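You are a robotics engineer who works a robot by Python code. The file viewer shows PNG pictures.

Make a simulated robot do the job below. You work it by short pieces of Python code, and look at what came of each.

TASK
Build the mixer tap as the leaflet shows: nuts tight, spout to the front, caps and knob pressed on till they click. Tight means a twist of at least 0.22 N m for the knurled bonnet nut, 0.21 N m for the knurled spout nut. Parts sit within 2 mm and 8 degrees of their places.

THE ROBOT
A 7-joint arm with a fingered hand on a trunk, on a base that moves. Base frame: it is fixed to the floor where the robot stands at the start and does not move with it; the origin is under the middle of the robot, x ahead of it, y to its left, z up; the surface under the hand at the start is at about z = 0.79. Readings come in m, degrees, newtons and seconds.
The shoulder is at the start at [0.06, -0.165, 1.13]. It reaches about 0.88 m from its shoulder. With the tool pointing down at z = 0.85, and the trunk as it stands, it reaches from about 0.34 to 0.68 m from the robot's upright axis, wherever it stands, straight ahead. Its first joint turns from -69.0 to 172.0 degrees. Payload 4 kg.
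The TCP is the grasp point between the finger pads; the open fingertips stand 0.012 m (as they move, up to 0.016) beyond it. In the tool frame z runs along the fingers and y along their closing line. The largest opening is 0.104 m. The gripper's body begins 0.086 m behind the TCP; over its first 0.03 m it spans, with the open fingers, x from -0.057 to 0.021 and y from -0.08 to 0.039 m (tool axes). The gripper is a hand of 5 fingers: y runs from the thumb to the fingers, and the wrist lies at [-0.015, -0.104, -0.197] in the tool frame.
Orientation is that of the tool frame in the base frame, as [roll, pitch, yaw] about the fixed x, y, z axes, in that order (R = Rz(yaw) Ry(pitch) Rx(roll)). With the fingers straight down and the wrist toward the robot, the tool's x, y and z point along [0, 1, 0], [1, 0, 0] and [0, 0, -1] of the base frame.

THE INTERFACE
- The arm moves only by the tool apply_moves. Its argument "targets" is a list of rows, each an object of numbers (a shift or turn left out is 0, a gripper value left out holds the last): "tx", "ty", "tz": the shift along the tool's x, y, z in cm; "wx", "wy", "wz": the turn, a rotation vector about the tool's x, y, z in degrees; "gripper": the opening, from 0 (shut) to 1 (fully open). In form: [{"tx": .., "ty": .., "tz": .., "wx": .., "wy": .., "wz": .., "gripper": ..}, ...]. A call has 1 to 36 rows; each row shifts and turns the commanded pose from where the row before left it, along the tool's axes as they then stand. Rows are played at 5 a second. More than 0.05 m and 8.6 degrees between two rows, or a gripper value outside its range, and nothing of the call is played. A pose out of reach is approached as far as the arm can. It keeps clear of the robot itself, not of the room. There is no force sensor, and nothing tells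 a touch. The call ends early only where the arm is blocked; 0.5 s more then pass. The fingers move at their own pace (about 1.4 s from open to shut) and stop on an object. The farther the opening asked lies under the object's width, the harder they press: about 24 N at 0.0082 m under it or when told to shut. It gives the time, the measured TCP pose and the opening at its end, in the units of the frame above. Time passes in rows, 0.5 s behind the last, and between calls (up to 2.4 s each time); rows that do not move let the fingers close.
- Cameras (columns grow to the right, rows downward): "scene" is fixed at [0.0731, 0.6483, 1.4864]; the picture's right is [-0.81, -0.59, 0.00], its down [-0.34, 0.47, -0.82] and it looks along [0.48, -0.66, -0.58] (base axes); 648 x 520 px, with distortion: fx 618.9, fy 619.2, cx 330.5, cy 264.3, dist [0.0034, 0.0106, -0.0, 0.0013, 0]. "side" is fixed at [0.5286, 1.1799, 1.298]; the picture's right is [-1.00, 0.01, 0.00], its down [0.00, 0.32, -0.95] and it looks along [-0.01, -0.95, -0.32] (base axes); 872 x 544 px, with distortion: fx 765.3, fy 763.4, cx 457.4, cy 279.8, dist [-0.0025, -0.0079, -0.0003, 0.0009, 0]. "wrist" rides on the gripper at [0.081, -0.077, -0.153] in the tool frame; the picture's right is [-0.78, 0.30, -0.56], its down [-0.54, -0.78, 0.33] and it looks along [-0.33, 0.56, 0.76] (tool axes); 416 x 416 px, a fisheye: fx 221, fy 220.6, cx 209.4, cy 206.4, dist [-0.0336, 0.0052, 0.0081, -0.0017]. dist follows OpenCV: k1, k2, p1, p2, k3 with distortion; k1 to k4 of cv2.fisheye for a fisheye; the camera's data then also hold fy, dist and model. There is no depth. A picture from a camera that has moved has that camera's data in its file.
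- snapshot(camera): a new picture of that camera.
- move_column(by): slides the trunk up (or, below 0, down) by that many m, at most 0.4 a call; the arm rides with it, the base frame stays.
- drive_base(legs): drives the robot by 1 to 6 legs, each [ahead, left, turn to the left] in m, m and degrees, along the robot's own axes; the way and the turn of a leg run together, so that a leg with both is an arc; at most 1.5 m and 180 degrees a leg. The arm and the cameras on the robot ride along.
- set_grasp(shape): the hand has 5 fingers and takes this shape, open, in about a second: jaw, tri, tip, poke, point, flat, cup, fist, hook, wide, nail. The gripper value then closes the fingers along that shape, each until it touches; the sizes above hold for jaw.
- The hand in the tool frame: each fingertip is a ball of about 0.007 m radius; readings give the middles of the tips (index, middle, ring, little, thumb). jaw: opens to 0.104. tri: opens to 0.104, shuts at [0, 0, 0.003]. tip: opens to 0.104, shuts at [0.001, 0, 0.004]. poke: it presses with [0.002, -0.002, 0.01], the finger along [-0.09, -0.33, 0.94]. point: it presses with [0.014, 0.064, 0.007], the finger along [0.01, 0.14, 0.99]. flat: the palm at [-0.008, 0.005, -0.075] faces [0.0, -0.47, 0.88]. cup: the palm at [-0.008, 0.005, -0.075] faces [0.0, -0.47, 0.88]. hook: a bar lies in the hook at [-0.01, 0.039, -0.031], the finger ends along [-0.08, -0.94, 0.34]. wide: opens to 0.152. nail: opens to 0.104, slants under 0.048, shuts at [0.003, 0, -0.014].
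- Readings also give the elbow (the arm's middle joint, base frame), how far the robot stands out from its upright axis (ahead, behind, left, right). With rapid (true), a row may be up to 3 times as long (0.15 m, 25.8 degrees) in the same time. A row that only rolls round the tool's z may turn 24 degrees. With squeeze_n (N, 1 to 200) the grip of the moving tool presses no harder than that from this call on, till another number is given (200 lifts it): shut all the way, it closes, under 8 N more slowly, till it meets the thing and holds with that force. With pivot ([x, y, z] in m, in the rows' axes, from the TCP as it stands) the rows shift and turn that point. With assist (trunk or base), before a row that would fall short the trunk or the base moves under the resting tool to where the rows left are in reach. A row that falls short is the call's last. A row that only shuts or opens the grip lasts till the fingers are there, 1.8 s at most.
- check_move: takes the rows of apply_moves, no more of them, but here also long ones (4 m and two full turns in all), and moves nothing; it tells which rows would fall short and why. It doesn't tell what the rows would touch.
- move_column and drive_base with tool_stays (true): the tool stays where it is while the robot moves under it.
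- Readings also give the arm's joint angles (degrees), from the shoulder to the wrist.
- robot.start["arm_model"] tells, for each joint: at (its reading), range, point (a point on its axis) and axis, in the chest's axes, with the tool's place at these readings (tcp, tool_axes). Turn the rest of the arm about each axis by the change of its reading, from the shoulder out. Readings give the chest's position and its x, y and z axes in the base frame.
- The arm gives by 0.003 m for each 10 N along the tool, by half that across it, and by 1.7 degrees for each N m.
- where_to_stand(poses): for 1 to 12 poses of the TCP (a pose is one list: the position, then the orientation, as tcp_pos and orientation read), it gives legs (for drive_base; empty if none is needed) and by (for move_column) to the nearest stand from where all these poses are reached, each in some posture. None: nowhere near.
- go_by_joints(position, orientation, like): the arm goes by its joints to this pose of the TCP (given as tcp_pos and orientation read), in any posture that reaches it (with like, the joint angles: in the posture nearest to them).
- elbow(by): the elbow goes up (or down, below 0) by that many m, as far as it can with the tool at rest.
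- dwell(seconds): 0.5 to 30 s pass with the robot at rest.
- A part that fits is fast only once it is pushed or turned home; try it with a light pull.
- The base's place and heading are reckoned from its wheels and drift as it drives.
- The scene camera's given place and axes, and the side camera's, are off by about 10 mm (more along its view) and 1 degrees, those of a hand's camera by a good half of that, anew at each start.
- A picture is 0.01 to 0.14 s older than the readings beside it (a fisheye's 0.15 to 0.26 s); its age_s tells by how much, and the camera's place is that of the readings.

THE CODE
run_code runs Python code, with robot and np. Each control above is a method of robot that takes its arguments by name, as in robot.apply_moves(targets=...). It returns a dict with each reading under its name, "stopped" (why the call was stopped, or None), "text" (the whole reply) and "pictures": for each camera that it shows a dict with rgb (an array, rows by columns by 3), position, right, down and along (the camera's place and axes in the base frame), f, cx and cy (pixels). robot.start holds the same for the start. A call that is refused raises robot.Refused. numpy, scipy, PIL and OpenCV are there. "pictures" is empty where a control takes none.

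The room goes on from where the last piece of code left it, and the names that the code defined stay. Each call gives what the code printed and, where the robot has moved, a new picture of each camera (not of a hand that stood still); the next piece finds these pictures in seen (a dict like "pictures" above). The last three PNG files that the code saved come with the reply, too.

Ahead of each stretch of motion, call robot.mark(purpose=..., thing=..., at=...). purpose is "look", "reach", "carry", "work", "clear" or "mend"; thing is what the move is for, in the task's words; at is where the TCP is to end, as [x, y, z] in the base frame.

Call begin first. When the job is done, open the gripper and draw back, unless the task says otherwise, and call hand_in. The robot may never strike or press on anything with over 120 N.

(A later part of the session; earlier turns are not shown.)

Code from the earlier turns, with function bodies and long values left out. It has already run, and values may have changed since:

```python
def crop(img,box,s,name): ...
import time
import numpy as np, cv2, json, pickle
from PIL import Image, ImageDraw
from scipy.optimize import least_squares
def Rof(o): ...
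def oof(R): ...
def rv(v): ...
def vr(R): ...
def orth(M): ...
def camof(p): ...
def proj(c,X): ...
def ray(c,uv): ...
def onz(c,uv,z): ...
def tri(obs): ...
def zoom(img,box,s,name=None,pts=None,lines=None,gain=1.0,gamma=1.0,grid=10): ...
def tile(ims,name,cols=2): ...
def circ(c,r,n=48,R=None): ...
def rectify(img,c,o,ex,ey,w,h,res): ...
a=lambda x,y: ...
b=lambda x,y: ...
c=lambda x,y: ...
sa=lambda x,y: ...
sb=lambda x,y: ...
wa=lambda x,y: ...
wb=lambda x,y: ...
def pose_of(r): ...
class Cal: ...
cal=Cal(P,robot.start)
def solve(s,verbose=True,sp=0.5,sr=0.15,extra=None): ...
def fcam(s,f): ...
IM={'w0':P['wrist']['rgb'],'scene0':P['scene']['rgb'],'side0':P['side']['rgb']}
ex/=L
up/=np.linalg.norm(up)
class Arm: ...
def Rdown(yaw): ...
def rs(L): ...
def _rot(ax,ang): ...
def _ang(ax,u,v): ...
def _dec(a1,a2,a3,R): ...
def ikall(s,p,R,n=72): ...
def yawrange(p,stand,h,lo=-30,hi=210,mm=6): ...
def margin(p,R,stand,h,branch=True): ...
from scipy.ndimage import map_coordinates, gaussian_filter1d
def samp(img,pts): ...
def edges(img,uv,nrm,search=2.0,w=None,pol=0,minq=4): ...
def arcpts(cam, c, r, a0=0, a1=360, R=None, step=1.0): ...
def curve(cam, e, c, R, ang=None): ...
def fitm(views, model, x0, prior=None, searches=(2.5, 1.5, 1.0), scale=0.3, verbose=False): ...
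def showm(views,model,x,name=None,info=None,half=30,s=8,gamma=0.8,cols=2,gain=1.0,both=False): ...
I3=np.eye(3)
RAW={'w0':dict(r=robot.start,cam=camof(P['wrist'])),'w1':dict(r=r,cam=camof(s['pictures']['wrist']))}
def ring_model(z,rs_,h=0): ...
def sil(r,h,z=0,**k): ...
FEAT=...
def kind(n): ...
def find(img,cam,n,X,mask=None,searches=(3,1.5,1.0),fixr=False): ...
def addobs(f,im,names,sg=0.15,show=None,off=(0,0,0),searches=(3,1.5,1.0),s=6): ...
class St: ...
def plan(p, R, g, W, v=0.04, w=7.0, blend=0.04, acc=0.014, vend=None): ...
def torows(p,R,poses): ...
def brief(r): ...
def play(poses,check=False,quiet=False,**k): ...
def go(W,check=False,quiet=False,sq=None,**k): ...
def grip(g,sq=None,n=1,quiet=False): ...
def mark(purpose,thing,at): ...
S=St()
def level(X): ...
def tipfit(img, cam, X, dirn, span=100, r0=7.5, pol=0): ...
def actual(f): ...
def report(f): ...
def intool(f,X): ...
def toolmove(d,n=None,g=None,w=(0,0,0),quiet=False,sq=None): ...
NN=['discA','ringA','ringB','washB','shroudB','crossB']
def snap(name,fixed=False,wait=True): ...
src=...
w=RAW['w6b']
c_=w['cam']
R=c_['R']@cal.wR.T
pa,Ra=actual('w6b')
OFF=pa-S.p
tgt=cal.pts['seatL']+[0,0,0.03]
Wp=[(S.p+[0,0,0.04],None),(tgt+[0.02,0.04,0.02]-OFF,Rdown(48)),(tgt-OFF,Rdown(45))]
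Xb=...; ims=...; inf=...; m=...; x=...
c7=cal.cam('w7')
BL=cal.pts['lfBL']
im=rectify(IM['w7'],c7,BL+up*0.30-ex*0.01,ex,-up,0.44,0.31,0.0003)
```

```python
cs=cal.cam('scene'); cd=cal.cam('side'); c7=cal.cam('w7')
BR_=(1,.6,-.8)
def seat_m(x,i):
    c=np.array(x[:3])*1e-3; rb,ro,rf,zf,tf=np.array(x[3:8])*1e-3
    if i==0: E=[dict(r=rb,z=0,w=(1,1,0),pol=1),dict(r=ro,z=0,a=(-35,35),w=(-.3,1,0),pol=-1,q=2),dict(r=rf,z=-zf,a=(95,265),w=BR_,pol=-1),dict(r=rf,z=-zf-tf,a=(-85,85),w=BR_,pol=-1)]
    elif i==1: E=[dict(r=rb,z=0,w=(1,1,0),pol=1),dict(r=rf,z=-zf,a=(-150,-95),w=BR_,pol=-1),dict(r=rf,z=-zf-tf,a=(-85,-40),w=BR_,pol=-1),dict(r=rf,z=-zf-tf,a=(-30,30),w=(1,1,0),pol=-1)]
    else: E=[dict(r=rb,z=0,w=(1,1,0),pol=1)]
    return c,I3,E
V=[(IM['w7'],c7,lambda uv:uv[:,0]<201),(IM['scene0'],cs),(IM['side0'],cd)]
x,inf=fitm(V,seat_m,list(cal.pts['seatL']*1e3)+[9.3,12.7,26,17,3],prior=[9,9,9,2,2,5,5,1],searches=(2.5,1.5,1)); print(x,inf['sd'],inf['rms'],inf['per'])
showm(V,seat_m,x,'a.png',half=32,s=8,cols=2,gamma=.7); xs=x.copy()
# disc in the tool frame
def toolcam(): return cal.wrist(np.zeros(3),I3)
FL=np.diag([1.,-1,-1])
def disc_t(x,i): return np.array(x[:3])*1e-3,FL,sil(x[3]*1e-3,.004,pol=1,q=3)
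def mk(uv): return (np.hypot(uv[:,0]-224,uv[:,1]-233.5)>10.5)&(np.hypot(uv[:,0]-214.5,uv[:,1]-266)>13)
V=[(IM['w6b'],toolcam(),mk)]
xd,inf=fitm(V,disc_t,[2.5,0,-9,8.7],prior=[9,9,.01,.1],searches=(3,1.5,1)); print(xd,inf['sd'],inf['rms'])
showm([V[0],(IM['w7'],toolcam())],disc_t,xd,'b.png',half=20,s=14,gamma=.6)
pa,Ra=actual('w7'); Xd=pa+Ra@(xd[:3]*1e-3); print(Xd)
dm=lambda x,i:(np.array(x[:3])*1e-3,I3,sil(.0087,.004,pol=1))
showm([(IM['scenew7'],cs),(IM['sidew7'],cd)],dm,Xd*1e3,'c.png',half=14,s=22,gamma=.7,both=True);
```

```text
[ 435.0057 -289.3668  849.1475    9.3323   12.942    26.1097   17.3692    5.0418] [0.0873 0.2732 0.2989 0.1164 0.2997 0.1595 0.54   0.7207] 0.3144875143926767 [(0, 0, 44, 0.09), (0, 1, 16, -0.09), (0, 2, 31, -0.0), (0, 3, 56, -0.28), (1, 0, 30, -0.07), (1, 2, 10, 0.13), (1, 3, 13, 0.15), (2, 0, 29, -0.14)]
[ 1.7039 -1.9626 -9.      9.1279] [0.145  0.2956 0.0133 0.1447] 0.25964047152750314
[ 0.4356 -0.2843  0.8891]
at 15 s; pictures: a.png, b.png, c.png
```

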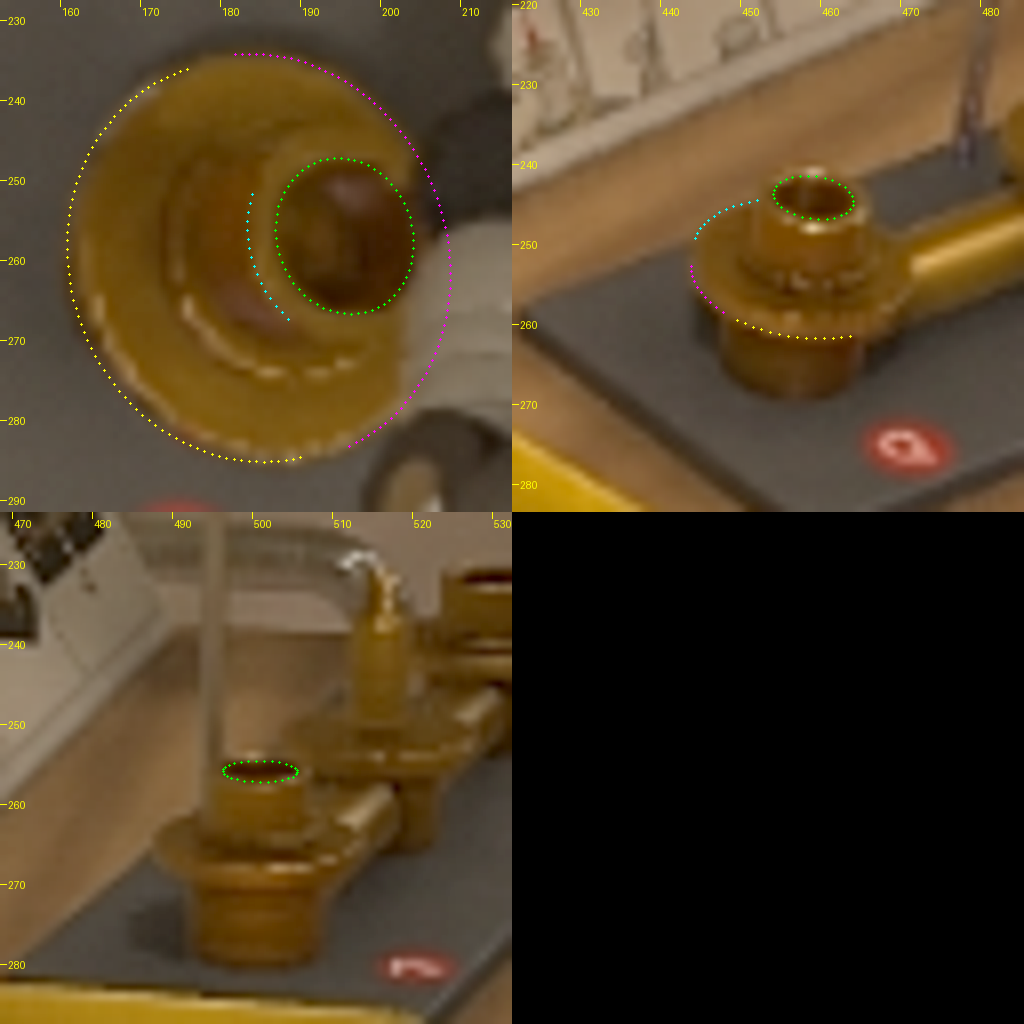

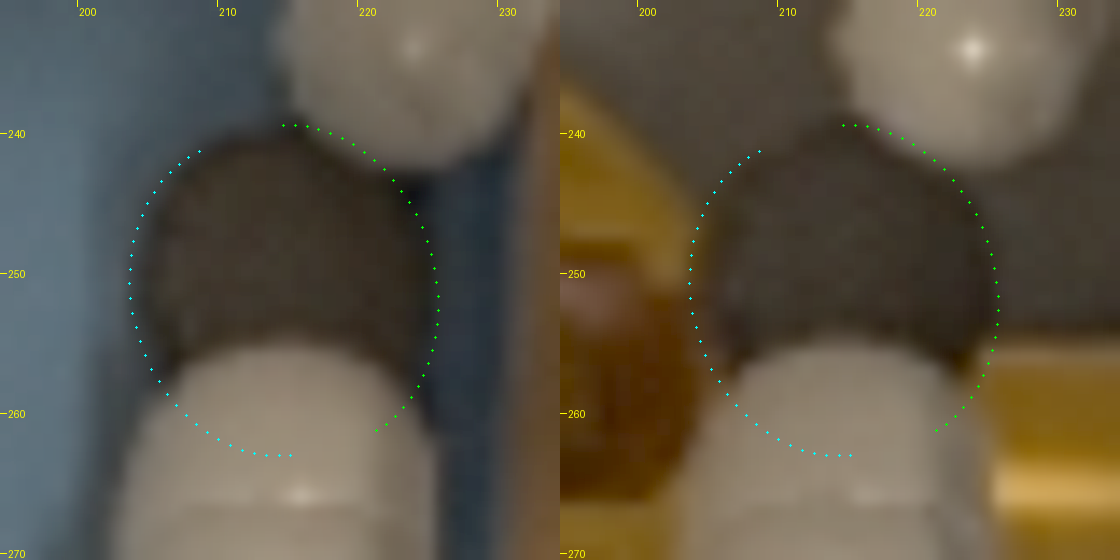

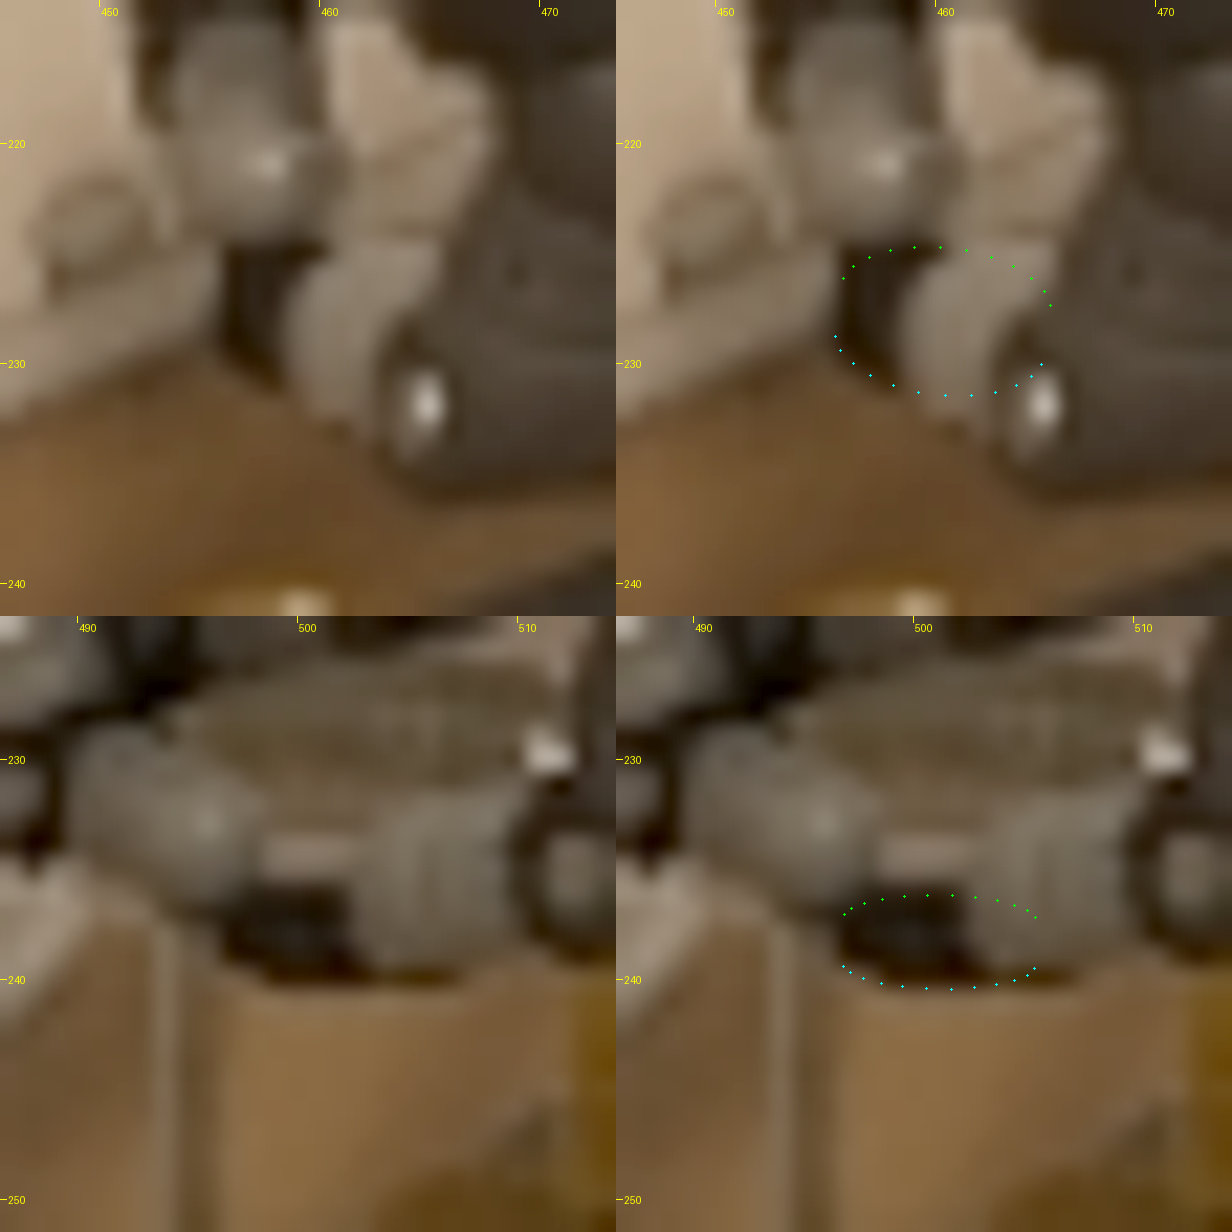

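```python
for f,im in(('scene','scene0'),('side','side0')):
    for n in('seatL','seatR'):
        Xb,x,inf,m=find(IM[im],cal.cam(f),n,cal.pts[n],searches=(1.5,1))
        cal.obs=[o for o in cal.obs if not(o[0]==f and o[1]==n)]+[(f,n,tuple(proj(cal.cam(f),Xb)),.25)]
cal.obs=[o for o in cal.obs if not(o[0]=='w0' and o[1] in('seatL','seatR'))]
cal.solve(0,extra=level); report('w7'); print({n:cal.pts[n] for n in('C','seatL','seatR')})
SEAT=dict(rb=9.3,ro=12.95,rf=26.1,zf=17.4,tf=5.0)
def seatE(p=SEAT,bore=True):
    rb,ro,rf,zf,tf=[p[k]*1e-3 for k in('rb','ro','rf','zf','tf')]
    return ([dict(r=rb,z=0,w=(1,1,0),pol=1)] if bore else [])+[dict(r=rf,z=-zf,a=(95,265),w=BR_,pol=-1),dict(r=rf,z=-zf-tf,a=(-85,85),w=BR_,pol=-1)]
c7=cal.cam('w7')
sm=lambda x,i:(np.array(x[:3])*1e-3,I3,seatE(dict(rb=x[3],ro=13,rf=x[4],zf=x[5],tf=x[6])))
x,inf=fitm([(IM['w7'],c7,lambda uv:uv[:,0]<201)],sm,list(cal.pts['seatL']*1e3)+[9.3,26.1,17.4,5],prior=[9,9,.01,1,1,2,.5]); print(x,inf['sd'],inf['rms'])
SEAT.update(rb=x[3],rf=x[4],zf=x[5],tf=x[6]); XS=x[:3]*1e-3
held=np.array([1.7,-1.9,-5.2])*1e-3   # bottom middle of the disc
pa,Ra=actual('w7'); d=XS+[0,0,0.003]-(pa+Ra@held); print(d*1e3)
mark('carry','black seat washer',pa+d)
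r=go([(S.p+d*[1,1,.5],),(S.p+d,)],v=0.012,acc=0.005)
snap('w8',True)
zoom(IM['w8'],(160,200,270,320),9,'a.png',gamma=.7)
tile([zoom(IM['scenew8'],(430,215,490,275),11,gamma=.7),zoom(IM['sidew8'],(470,225,530,285),11,gamma=.7)],'b.png')
```

```text
w7 act [ 0.4357 -0.287   0.8801] | act-cam [-0.5  0.8 -0.2] [ 0.01 -0.01 -0.01] | act-read [ 0.8 -0.  -0.3] [ 0.03 -0.03  0.  ] | act-cmd [-0.5  0.4  1.4] [ 0.1   0.04 -0.1 ]
{'C': array([ 0.3964, -0.2737,  0.8021]), 'seatL': array([ 0.4349, -0.289 ,  0.8496]), 'seatR': array([ 0.3592, -0.4729,  0.8498])}
[ 435.0895 -288.9166  849.5659    9.2274   25.9864   16.9779    1.048 ] [0.0896 0.2129 0.0133 0.1436 0.1484 0.557  0.8036] 0.2989587219458848
[ -0.4433  -4.442  -32.7185]
5 rows t 15.9 tcp [0.4349, -0.2913, 0.8486] [-179.9, 0.0, 44.8] err [-0.9  0.6  2.6] [ 0.1  0.1 -0.2] w 0.011 q [61.0, 95.4, -78.6, 120.0, -135.5, 65.7, -95.0] chest 1.1312 stop None turn [300.0, -40.0] []
w8 cam-derived minus cmd [-0.58  0.98  3.5 ] [ 0.07  0.08 -0.24]  reading minus cmd [-0.86  0.99  2.72] [ 0.07  0.07 -0.1 ]
at 16 s; pictures: scene, wrist, side, a.png, b.png
```

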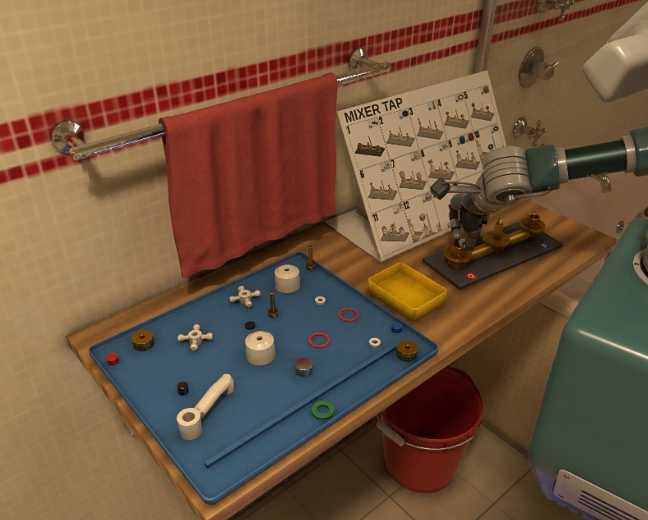

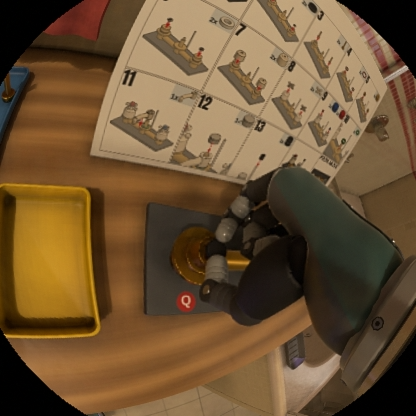

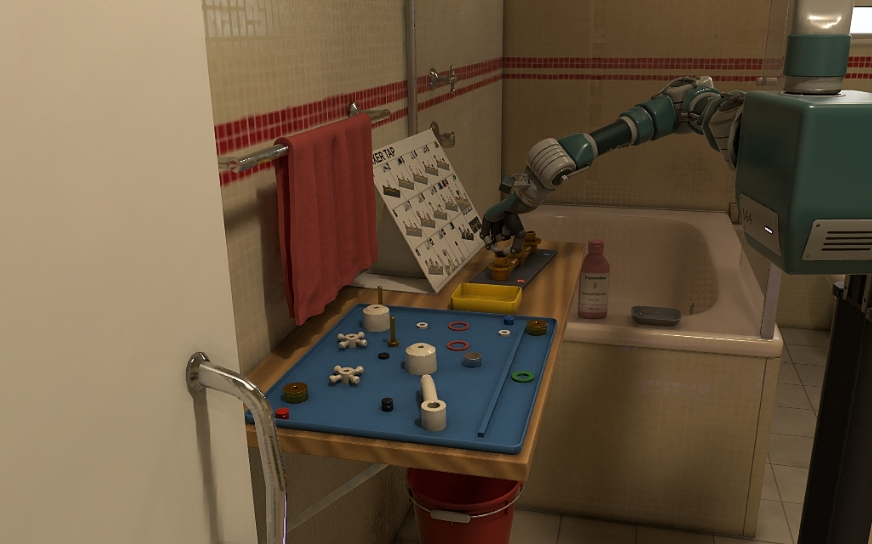

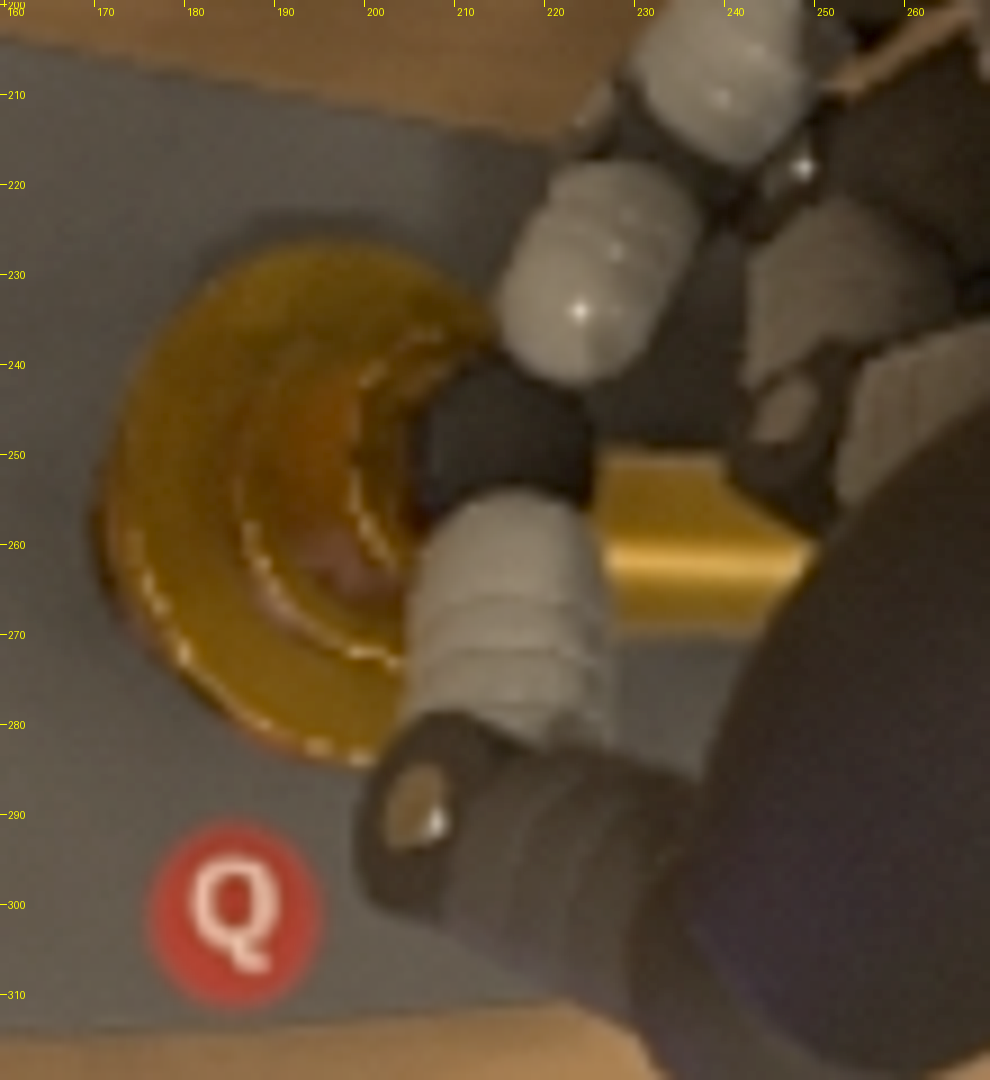

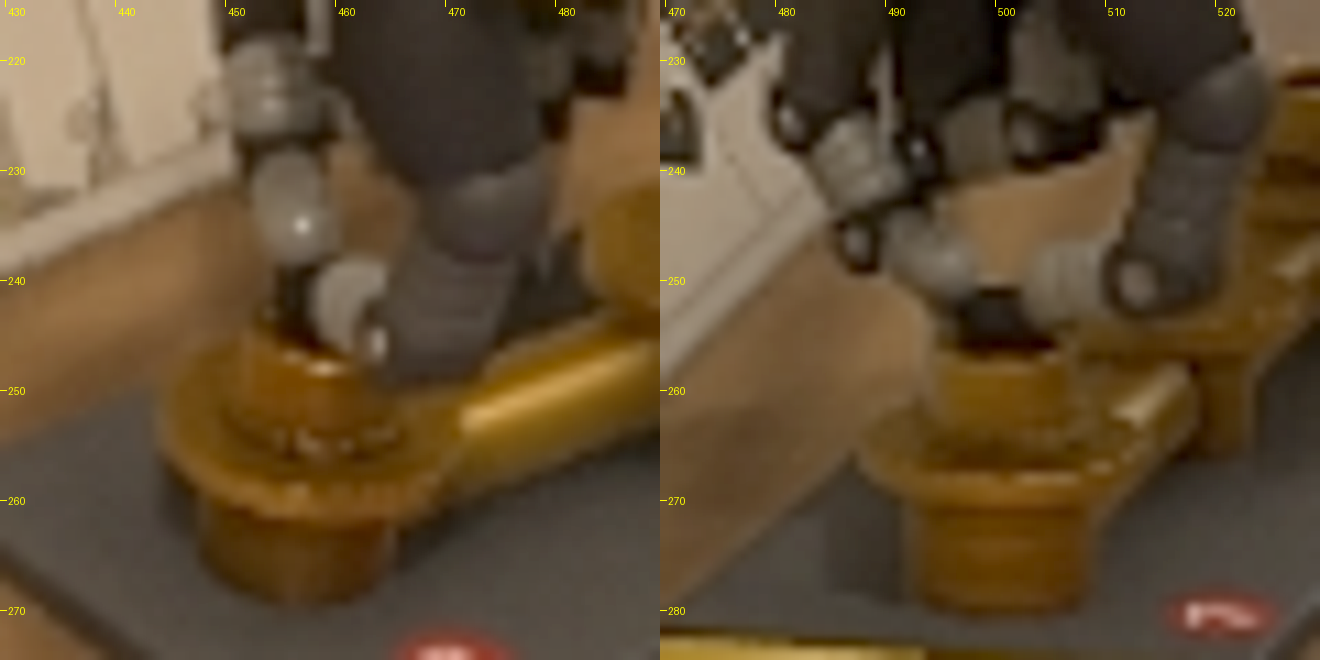

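```python
lib9=r'''
def _cam(s,f,x,d):
    if f in('scene','side'): return s.fixed(f,x)
    p,R=s.frames[f]; return s.wrist(p+d[:3]*1e-3,rv(d[3:])@R,x)
def solve2(s,verbose=1,extra=True,iters=8):
    cnt={}
    for o in s.obs: cnt[o[1]]=cnt.get(o[1],0)+1
    names=sorted(n for n in cnt if cnt[n]>=2 and n in s.pts); ix={n:i for i,n in enumerate(names)}
    fr=[f for f in s.frames]; fi={f:i for i,f in enumerate(fr)}
    for f in fr: s.dp.setdefault(f,np.zeros(6))
    NP=18+6*len(fr); N=NP+3*len(names); co={'scene':0,'side':6,'wrist':12}
    G={}
    for o in s.obs:
        if o[1] in ix and (o[0] in fi or o[0] in co): G.setdefault(o[0],[]).append(o)
    X=np.array([s.pts[n] for n in names])
    for it in range(iters):
        H=np.zeros((N,N)); g=np.zeros(N); cost=0; rep={}
        def add(idx,J,r):
            H[np.ix_(idx,idx)]+=J.T@J; g[idx]+=J.T@r
        for f,L in G.items():
            I=np.array([ix[o[1]] for o in L]); UV=np.array([o[2] for o in L],float); sg=np.array([o[3] for o in L])[:,None]
            k=f if f in co else 'wrist'; x=s.x[k]; d=s.dp.get(f,np.zeros(6)); c=_cam(s,f,x,d); u0=proj(c,X[I]); e=(u0-UV)/sg
            w=(1/(1+(e**2).sum(1)/6.0))**.5; cost+=(e**2*w[:,None]**2).sum(); rep[f]=(L,u0-UV,e)
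            cols=[];idx=list(range(co[k],co[k]+6))
            for j in range(6): cols.append((proj(_cam(s,f,x+np.eye(6)[j]*1e-3,d),X[I])-u0)/1e-3)
            if k=='wrist':
                idx+=list(range(18+6*fi[f],24+6*fi[f]))
                for j in range(6): cols.append((proj(_cam(s,f,x,d+np.eye(6)[j]*1e-3),X[I])-u0)/1e-3)
            for j in range(3): cols.append((proj(c,X[I]+np.eye(3)[j]*1e-6)-u0)/1e-3)
            J=np.stack(cols,2)*(w[:,None]/sg)[:,:,None]; e=e*w[:,None]
            for m in range(len(I)): add(idx+list(range(NP+3*I[m],NP+3*I[m]+3)),J[m],e[m])
        for (k,f,q,uv,sg) in s.tobs:
            def fn(v):
                p,R=s.frames[f]; d=v[6:]; Xw=p+d[:3]*1e-3+rv(d[3:])@R@np.array(q)
                return (proj(_cam(s,f if k=='wrist' else k,v[:6],d),Xw)-np.array(uv))/sg
            v=np.r_[s.x[k],s.dp[f]]; e=fn(v); J=np.stack([(fn(v+np.eye(12)[j]*1e-3)-e)/1e-3 for j in range(12)],1)
            add(list(range(co[k],co[k]+6))+list(range(18+6*fi[f],24+6*fi[f])),J,e)
        for k,sg in(('scene',[10,10,10,1,1,1]),('side',[10,10,10,1,1,1]),('wrist',[6,6,6,.6,.6,.6])):
            sg=np.array(sg,float); add(list(range(co[k],co[k]+6)),np.diag(1/sg),s.x[k]/sg)
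        for f in fr:
            sg=np.array(s.fs.get(f,[.7,.7,.7,.12,.12,.12]),float); add(list(range(18+6*fi[f],24+6*fi[f])),np.diag(1/sg),s.dp[f]/sg)
        for a,b,sg in s.lev:
            if a in ix and b in ix: add([NP+3*ix[a]+2,NP+3*ix[b]+2],np.array([[1,-1]])/sg,np.array([(X[ix[a],2]-X[ix[b],2])*1e3/sg]))
        for n,i in ix.items():
            if n in s.patch:
                q=s.patch[n]; add(list(range(NP+3*i,NP+3*i+3)),q['n'][None]/q['sn'],np.array([(X[i]-q['X0'])@q['n']*1e3/q['sn']]))
        H+=1e-6*np.eye(N); dx=-np.linalg.solve(H,g)
        for k in co: s.x[k]=s.x[k]+dx[co[k]:co[k]+6]
        for f in fr: s.dp[f]=s.dp[f]+dx[18+6*fi[f]:24+6*fi[f]]
        X=X+dx[NP:].reshape(-1,3)*1e-3
        if np.abs(dx[:NP]).max()<0.005: break
    for n,i in ix.items(): s.pts[n]=X[i].copy()
    if verbose:
        sd=np.sqrt(np.diag(np.linalg.inv(H)))
        print('cost',round(cost),'obs',2*sum(len(L) for L in G.values()),'pts',len(names))
        for k in co: print(k,s.x[k].round(2),'+-',sd[co[k]:co[k]+6].round(2))
        print({f:(len(v[0]),round(float(np.median(np.abs(v[1]))*1.48),2)) for f,v in rep.items()})
        bad={f:[(v[0][j][1],v[1][j].round(1).tolist()) for j in range(len(v[0])) if np.abs(v[2][j]).max()>3 and v[0][j][1] not in s.patch] for f,v in rep.items()}
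        print('outliers',{f:b for f,b in bad.items() if b})
Cal.solve=solve2
def gray(im): return im.astype(np.float32)@np.array([.4,.4,.2],np.float32)
def onplane(c,uv,X0,n):
    r=ray(c,uv); t=((X0-c['pos'])@n)/(r@n); return c['pos']+r*np.asarray(t)[...,None]
def addpatches(f,tag,X0,n,poly=None,uvs=None,N=60,h=6,sn=2.0,mind=11,ql=0.05):
    c=cal.cam(f); g=gray(IM[f]); n=np.array(n,float)
    if uvs is None:
        m=np.zeros(g.shape,np.uint8); cv2.fillPoly(m,[np.array(poly,np.int32)],255)
        uvs=cv2.goodFeaturesToTrack(cv2.GaussianBlur(g,(0,0),.8),N,ql,mind,mask=m,blockSize=7)[:,0]
    for i,uv in enumerate(uvs):
        nm=f'{tag}_{f}_{i}'; X=onplane(c,np.array(uv,float),np.array(X0),n); cal.pts[nm]=X; cal.patch[nm]=dict(f=f,uv=np.array(uv,float),n=n,X0=X.copy(),h=h,sn=sn)
        cal.obs.append((f,nm,tuple(map(float,uv)),0.1))
    return len(uvs)
def track(f,cam=None,srch=4,minncc=0.93,img=None):
    c=cam or cal.cam(f); g=gray(IM[f] if img is None else img); out=[]; cams={}; GR={}
    for nm,q in cal.patch.items():
        if q['f']==f: continue
        X=cal.pts[nm]; u=proj(c,X); h=q['h']; v=X-c['pos']; dist=np.linalg.norm(v)
        if u.min()<h+srch+2 or u.max()>g.shape[0]-h-srch-3 or np.hypot(u[0]-208,u[1]-208)>225 or -(v@q['n'])/dist<0.25: continue
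        if q['f'] not in cams: cams[q['f']]=cal.cam(q['f']); GR[q['f']]=gray(IM[q['f']])
        cr=cams[q['f']]; Xr=onplane(cr,q['uv'],X,q['n']); u=proj(c,Xr)
        ratio=np.linalg.norm(X-cr['pos'])/dist
        if ratio>1.7 or ratio<0.6: continue
        o=np.arange(-h,h+1.); O=np.stack(np.meshgrid(o,o),2).reshape(-1,2)
        pr=proj(cr,onplane(c,u+O,Xr,q['n'])).astype(np.float32).reshape(2*h+1,2*h+1,2)
        T=cv2.remap(GR[q['f']],pr[...,0],pr[...,1],cv2.INTER_CUBIC)
        ui=np.round(u).astype(int); W=g[ui[1]-h-srch:ui[1]+h+srch+1,ui[0]-h-srch:ui[0]+h+srch+1]
        if W.shape!=(2*(h+srch)+1,)*2: continue
        M=cv2.matchTemplate(W,T,cv2.TM_CCOEFF_NORMED); j,i=np.unravel_index(M.argmax(),M.shape)
        if M.max()<0.7: continue
        p=ui+np.array([i,j],float)-srch; Tn=(T-T.mean()).ravel(); Tn/=np.linalg.norm(Tn)+1e-9
        sm=lambda p:map_coordinates(g[max(0,ui[1]-20):ui[1]+21,max(0,ui[0]-20):ui[0]+21],[(p+O)[:,1]-max(0,ui[1]-20),(p+O)[:,0]-max(0,ui[0]-20)],order=3,mode='nearest')
        for k in range(3):
            I0=sm(p); Ix=(sm(p+[.1,0])-I0)/.1; Iy=(sm(p+[0,.1])-I0)/.1
            A=np.stack([-Ix,-Iy,Tn,np.ones_like(Tn),O[:,0],O[:,1]],1); sol=np.linalg.lstsq(A,I0,rcond=None)[0]; p=p+np.clip(sol[:2],-.7,.7)
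        I0=sm(p); In=I0-I0.mean(); ncc=In@Tn/(np.linalg.norm(In)+1e-9)
        ev=np.linalg.eigvalsh(np.cov(np.stack([Ix,Iy])))
        if ncc>minncc and ev[0]>0.12*ev[1] and ev[0]>1.0: out.append((f,nm,tuple(p),0.12))
    return out
def pnp(f,obs):
    X=np.array([cal.pts[o[1]] for o in obs]); UV=np.array([o[2] for o in obs]); sg=np.array([o[3] for o in obs])[:,None]; fs=np.array(cal.fs[f],float)
    fn=lambda d:np.r_[((proj(_cam(cal,f,cal.x['wrist'],d),X)-UV)/sg).ravel(),d/fs]
    o=least_squares(fn,cal.dp.get(f,np.zeros(6)),loss='soft_l1',f_scale=1.5); cal.dp[f]=o.x
    return np.median(np.abs(o.fun[:-6].reshape(-1,2)*sg))*1.48
def locate(f,keep=True,quiet=False):
    own=[o for o in cal.obs if o[0]==f and (o[1] not in cal.patch or cal.patch[o[1]]['f']==f)]
    ob=track(f); 
    if len(ob)+len(own)<3: print(f,'too few marks',len(ob)); return
    pnp(f,ob+own); ob=track(f,srch=2); e=pnp(f,ob+own)
    if keep: cal.obs=[o for o in cal.obs if o[0]!=f]+own+ob
    if not quiet: print(f,'marks',len(ob),'rms',round(e,3),'dp',cal.dp[f].round(2))
'''
open('lib9.py','w').write(lib9); exec(lib9)
cal.patch={}; cal.lev=[(a+'A',a+'B',.15) for a in('disc','ring','wash','shroud','cross','nut')]+[('seatL','seatR',.3),('C','F',.3)]
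nl=np.cross(up,ex); nl*=np.sign(-nl[0]); print(nl)
print(addpatches('w7','lf',cal.pts['lfBL'],nl,poly=[(100,165),(125,70),(160,12),(290,12),(355,100),(325,165),(240,170)],N=70,sn=5))
print(addpatches('w7','pl',cal.pts['C'],[0,0,1],uvs=[(175,299),(142,213),(140,309)],h=7,sn=2))
print(addpatches('w7','ty',[0,0,0.82],[0,0,1],uvs=[(90,203),(98,324),(14,323)],h=6,sn=5))
addobs('w8','w8',['C'],searches=(4,2,1))
t0=time.time(); locate('w8'); print(time.time()-t0)
cal.solve(1); print(time.time()-t0)
locate('w8'); locate('w2'); cal.solve(1)
for f in('w7','w8'): report(f)
```

```text
[-0.8285  0.2571  0.4974]
70
3
3
w8 {'C': ([-0.1, -0.7], [10.08], np.float64(0.1))}
w8 marks 66 rms 0.047 dp [-0.13  0.34 -0.77  0.04  0.01  0.1 ]
1.0915439128875732
cost 56 obs 534 pts 96
scene [-7.01  2.25  1.73 -0.53  0.17 -0.21] +- [2.09 1.77 1.69 0.08 0.08 0.12]
side [ 6.59 -3.9  -8.65 -0.25 -0.21  0.27] +- [2.51 2.48 1.75 0.07 0.07 0.11]
wrist [0.12 7.74 7.13 0.11 0.1  0.3 ] +- [0.57 0.62 0.56 0.11 0.1  0.13]
{'scene': (30, 0.06), 'side': (30, 0.09), 'w0': (26, 0.09), 'w1': (13, 0.07), 'w2': (8, 0.05), 'w3': (7, 0.06), 'w4': (6, 0.06), 'w6': (6, 0.07), 'w6b': (6, 0.06), 'w7': (68, 0.01), 'w8': (67, 0.02)}
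outliers {}
1.665510654449463
w8 marks 66 rms 0.018 dp [ 0.12  0.16 -0.32  0.03  0.01  0.06]
w2 marks 17 rms 0.137 dp [ 0.06 -0.   -1.08  0.05 -0.05 -0.01]
cost 65 obs 576 pts 100
scene [-7.17  2.19  1.99 -0.52  0.18 -0.2 ] +- [2.03 1.71 1.63 0.07 0.08 0.11]
side [ 6.47 -3.73 -8.43 -0.24 -0.2   0.28] +- [2.43 2.45 1.71 0.07 0.07 0.1 ]
wrist [0.02 7.77 7.03 0.13 0.14 0.29] +- [0.53 0.57 0.53 0.1  0.08 0.12]
{'scene': (30, 0.06), 'side': (30, 0.09), 'w0': (26, 0.09), 'w1': (13, 0.07), 'w3': (7, 0.05), 'w4': (6, 0.06), 'w6': (6, 0.07), 'w6b': (6, 0.05), 'w7': (72, 0.02), 'w8': (67, 0.02), 'w2': (25, 0.05)}
outliers {}
w7 act [ 0.4359 -0.2872  0.8806] | act-cam [-0.2  0.7  0.4] [ 0.02 -0.04 -0.07] | act-read [ 1.  -0.2  0.2] [ 0.04 -0.06 -0.06] | act-cmd [-0.3  0.3  1.9] [ 0.11  0.02 -0.16]
w8 act [ 0.4352 -0.2907  0.8489] | act-cam [-0.   0.2 -0.6] [ 0.04 -0.02  0.03] | act-read [0.3 0.2 0.2] [ 0.04 -0.01 -0.11] | act-cmd [-0.6  1.2  2.9] [ 0.11  0.06 -0.21]
at 16 s; pictures: none, as the robot has not moved
```

```python
c7=cal.cam('w7'); c8=cal.cam('w8'); cs=cal.cam('scene'); cd=cal.cam('side')
def seat_m(x,i):
    c=np.array(x[:3])*1e-3; rb,ro,rf,zf,tf=np.array(x[3:8])*1e-3
    FLG=[dict(r=rf,z=-zf,a=(-180,-92),w=BR_,pol=-1),dict(r=rf,z=-zf-tf,a=(-88,-35),w=BR_,pol=-1),dict(r=rf,z=-zf-tf,a=(35,88),w=BR_,pol=-1),dict(r=rf,z=-zf,a=(92,180),w=BR_,pol=-1)]
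    B=[dict(r=rb,z=0,w=(1,1,0),pol=1)]
    if i==0: E=B+FLG
    elif i==1: E=FLG
    elif i==2: E=B+[dict(r=rf,z=-zf,a=(-150,-95),w=BR_,pol=-1)]
    else: E=B
    return c,I3,E
V=[(IM['w7'],c7,lambda uv:uv[:,0]<201),(IM['w8'],c8,lambda uv:(uv[:,0]<198)|((uv[:,0]<211)&(uv[:,1]<240))),(IM['scene0'],cs),(IM['side0'],cd)]
x,inf=fitm(V,seat_m,list(cal.pts['seatL']*1e3)+[9.3,12.95,26,17,2],prior=[9,9,9,2,.01,5,5,1],searches=(2,1.5,1)); print(x,inf['sd'],inf['rms'],inf['per'])
XS=x[:3]*1e-3; SEAT.update(rb=x[3],rf=x[5],zf=x[6],tf=x[7])
def mk(uv): return (np.hypot(uv[:,0]-224,uv[:,1]-233.5)>10.5)&(np.hypot(uv[:,0]-215.5,uv[:,1]-266)>13)
def disc_t(x,i): return np.array(x[:3])*1e-3,FL,sil(x[3]*1e-3,.004,q=3)
for f in('w6b','w7','w8'):
    xd,inf=fitm([(IM[f],toolcam(),mk)],disc_t,[1.7,-2,-9.2,8.8],prior=[9,9,.01,.05],searches=(1.5,1)); print(f,xd,inf['sd'],inf['rms'],inf['per'])
pa,Ra=actual('w8'); Xd=pa+Ra@(xd[:3]*1e-3); print('disc top',Xd,'seat',XS,(XS-Xd)*1e3)
L=[proj(c8,circ(XS,SEAT['rb']*1e-3)),proj(c8,circ(XS,.01295)),proj(c8,circ(Xd,.00875)),proj(c8,circ(Xd-[0,0,.004],.00875))]
tile([zoom(IM['w8'],(190,228,236,274),14,gamma=.55),zoom(IM['w8'],(190,228,236,274),14,gamma=.55,lines=L)],'a.png')
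showm(V[:2],seat_m,x,'b.png',half=36,s=9,gamma=.7)
L=[proj(cd,circ(XS,SEAT['rb']*1e-3,24)),proj(cd,circ(XS,.01295,24)),proj(cd,circ(Xd,.00875,24)),proj(cd,circ(Xd-[0,0,.004],.00875,24))]
tile([zoom(IM['sidew8'],(485,240,517,268),20,gamma=.6),zoom(IM['sidew8'],(485,240,517,268),20,gamma=.6,lines=L)],'c.png')
```

```text
[ 435.2943 -289.6602  849.3065    9.2539   12.95     26.0473   16.9598    0.7194] [0.0653 0.2601 0.2476 0.1071 0.0133 0.1057 0.4074 0.6303] 0.21001992129266644 [(0, 0, 44, 0.05), (0, 1, 25, 0.0), (0, 2, 20, 0.38), (0, 3, 23, 0.01), (0, 4, 8, 0.01), (1, 0, 22, -0.04), (1, 1, 26, 0.11), (1, 2, 16, -0.1), (2, 0, 30, -0.06), (3, 0, 29, -0.0)]
w6b [ 1.7772 -1.9543 -9.2     9.0635] [0.1351 0.252  0.0133 0.1243] 0.24715913952333746 [(0, 0, 14, -0.01), (0, 1, 19, 0.03)]
w7 [ 1.9434 -1.0013 -9.2     8.8039] [0.1752 0.3814 0.0133 0.0608] 0.37896122241809804 [(0, 0, 14, 0.07), (0, 1, 19, -0.12)]
w8 [ 1.5412 -0.9942 -9.2     8.7996] [0.112  0.3109 0.0133 0.0567] 0.21714164391714538 [(0, 0, 14, 0.05), (0, 1, 18, -0.02)]
disc top [ 0.4356 -0.2889  0.8581] seat [ 0.4353 -0.2897  0.8493] [-0.2819 -0.7199 -8.7789]
at 16 s; pictures: a.png, b.png, c.png
```

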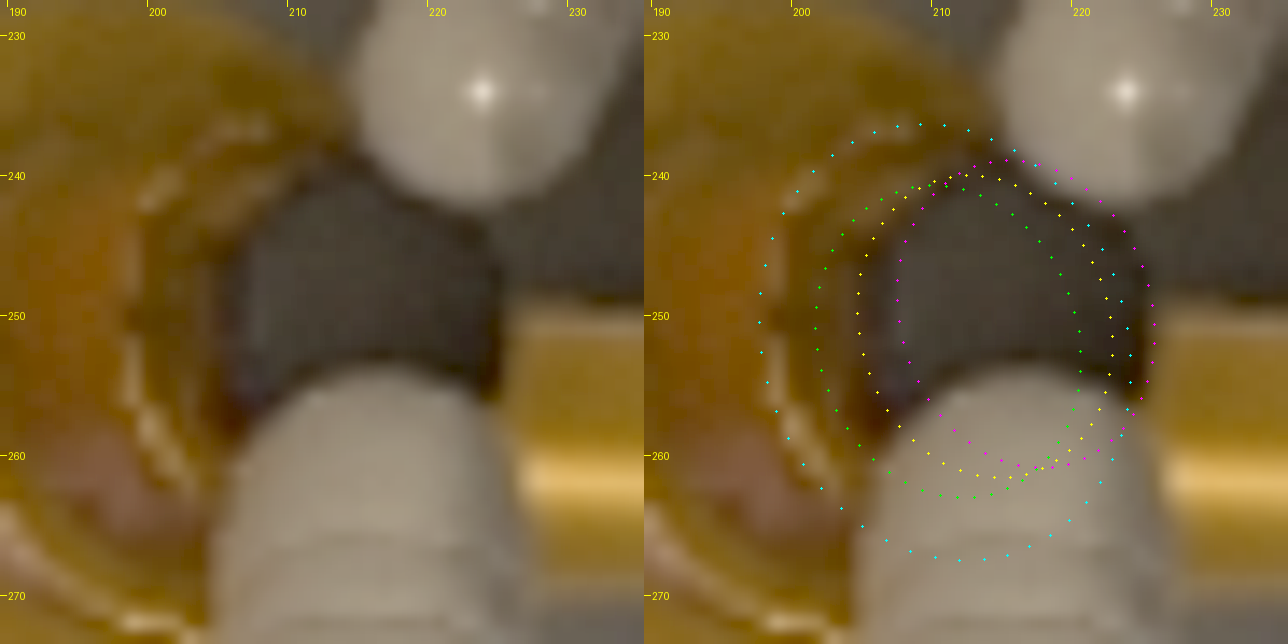

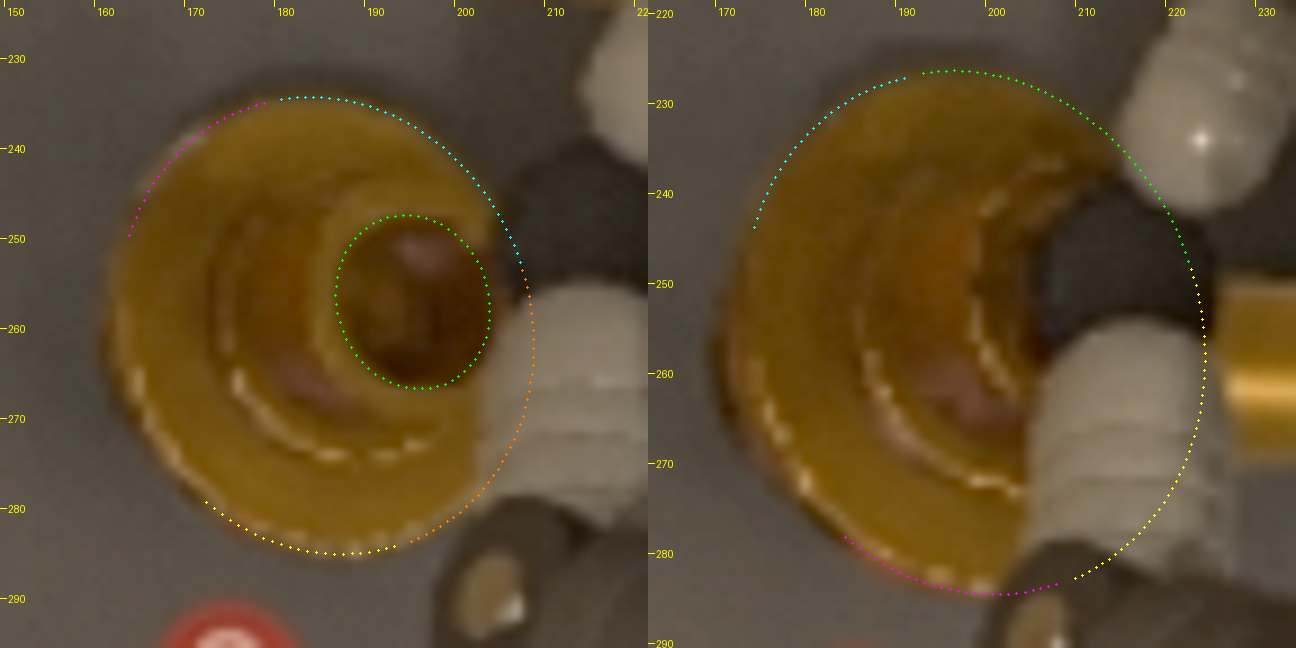

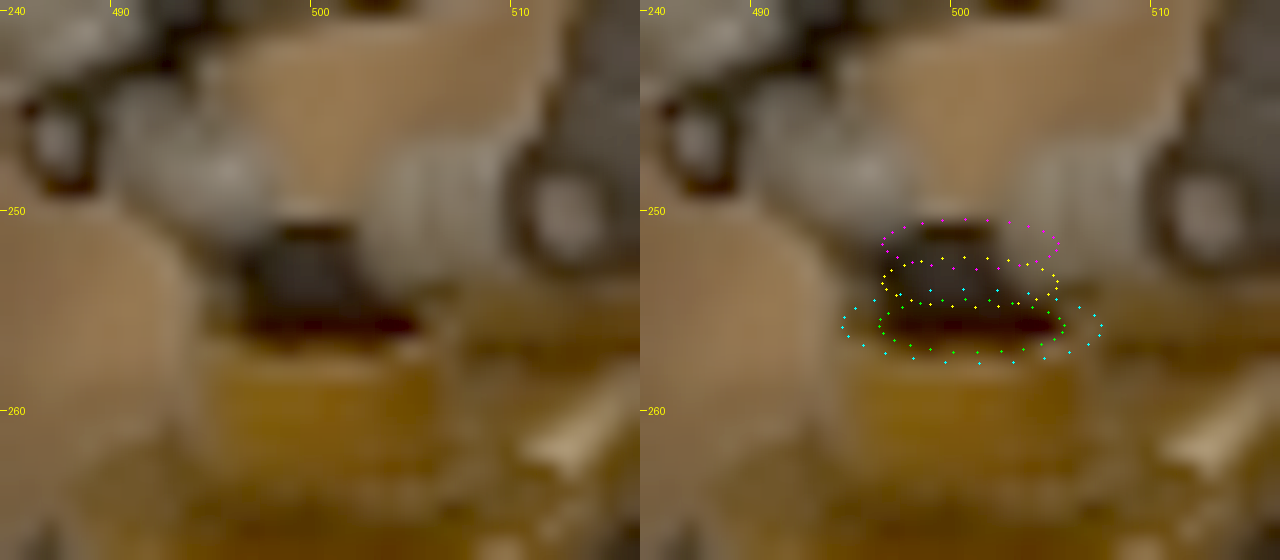

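```python
def nudge(d,n=None,quiet=False,g=None,sq=None):
    d=np.array(d,float); return toolmove(S.R.T@d,n,quiet=quiet,g=g,sq=sq)
nudge([-0.3,-0.7,-4.3],2)
snap('w9',True); addobs('w9','w9',['C']); locate('w9'); report('w9')
xd,inf=fitm([(IM['w9'],toolcam(),mk)],disc_t,[1.6,-1,-9.2,8.8],prior=[9,9,.01,.05],searches=(1.5,1)); print(xd,inf['sd'],inf['rms'])
pa,Ra=actual('w9'); Xd=pa+Ra@(xd[:3]*1e-3); print((XS-Xd)*1e3)
c8=cal.cam('w9')
L=[proj(c8,circ(XS,SEAT['rb']*1e-3)),proj(c8,circ(XS,.0123)),proj(c8,circ(Xd,.00875)),proj(c8,circ(Xd-[0,0,.004],.00875))]
tile([zoom(IM['w9'],(190,228,236,274),14,gamma=.55),zoom(IM['w9'],(190,228,236,274),14,gamma=.55,lines=L)],'a.png')
L=[proj(cd,circ(XS,SEAT['rb']*1e-3,24)),proj(cd,circ(XS,.01295,24)),proj(cd,circ(Xd,.00875,24)),proj(cd,circ(Xd-[0,0,.004],.00875,24))]
tile([zoom(IM['sidew9'],(485,240,517,268),20,gamma=.6),zoom(IM['sidew9'],(485,240,517,268),20,gamma=.6,lines=L)],'c.png')
```

```text
2 rows t 17.3 tcp [0.4343, -0.2924, 0.8443] [-179.9, 0.0, 44.9] err [-1.2  0.2  2.6] [ 0.1  0.1 -0.1] w 0.011 q [60.5, 95.3, -79.0, 119.8, -136.1, 65.0, -94.5] chest 1.1312 stop None turn [300.0, -40.0] []
w9 cam-derived minus cmd [-0.45 -0.18  1.6 ] [ 0.12  0.06 -0.2 ]  reading minus cmd [-0.96  0.19  2.42] [ 0.07  0.07 -0.1 ]
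w9 {'C': ([-0.0, -0.2], [10.02], np.float64(0.07))}
w9 marks 64 rms 0.044 dp [ 0.13  0.61  0.8  -0.01 -0.01  0.  ]
w9 act [ 0.4349 -0.292   0.8445] | act-cam [-0.1  0.8  1.2] [-0.01 -0.01  0.  ] | act-read [0.4 0.4 0.4] [ 0.03 -0.02 -0.1 ] | act-cmd [-0.6  0.6  2.8] [ 0.1   0.05 -0.2 ]
[ 1.7406 -1.0909 -9.2     9.7156] [0.1142 0.2524 0.0133 0.1039] 0.27199355192342917
[-0.0629  0.3366 -4.3845]
at 18 s; pictures: scene, wrist, side, a.png, c.png
```

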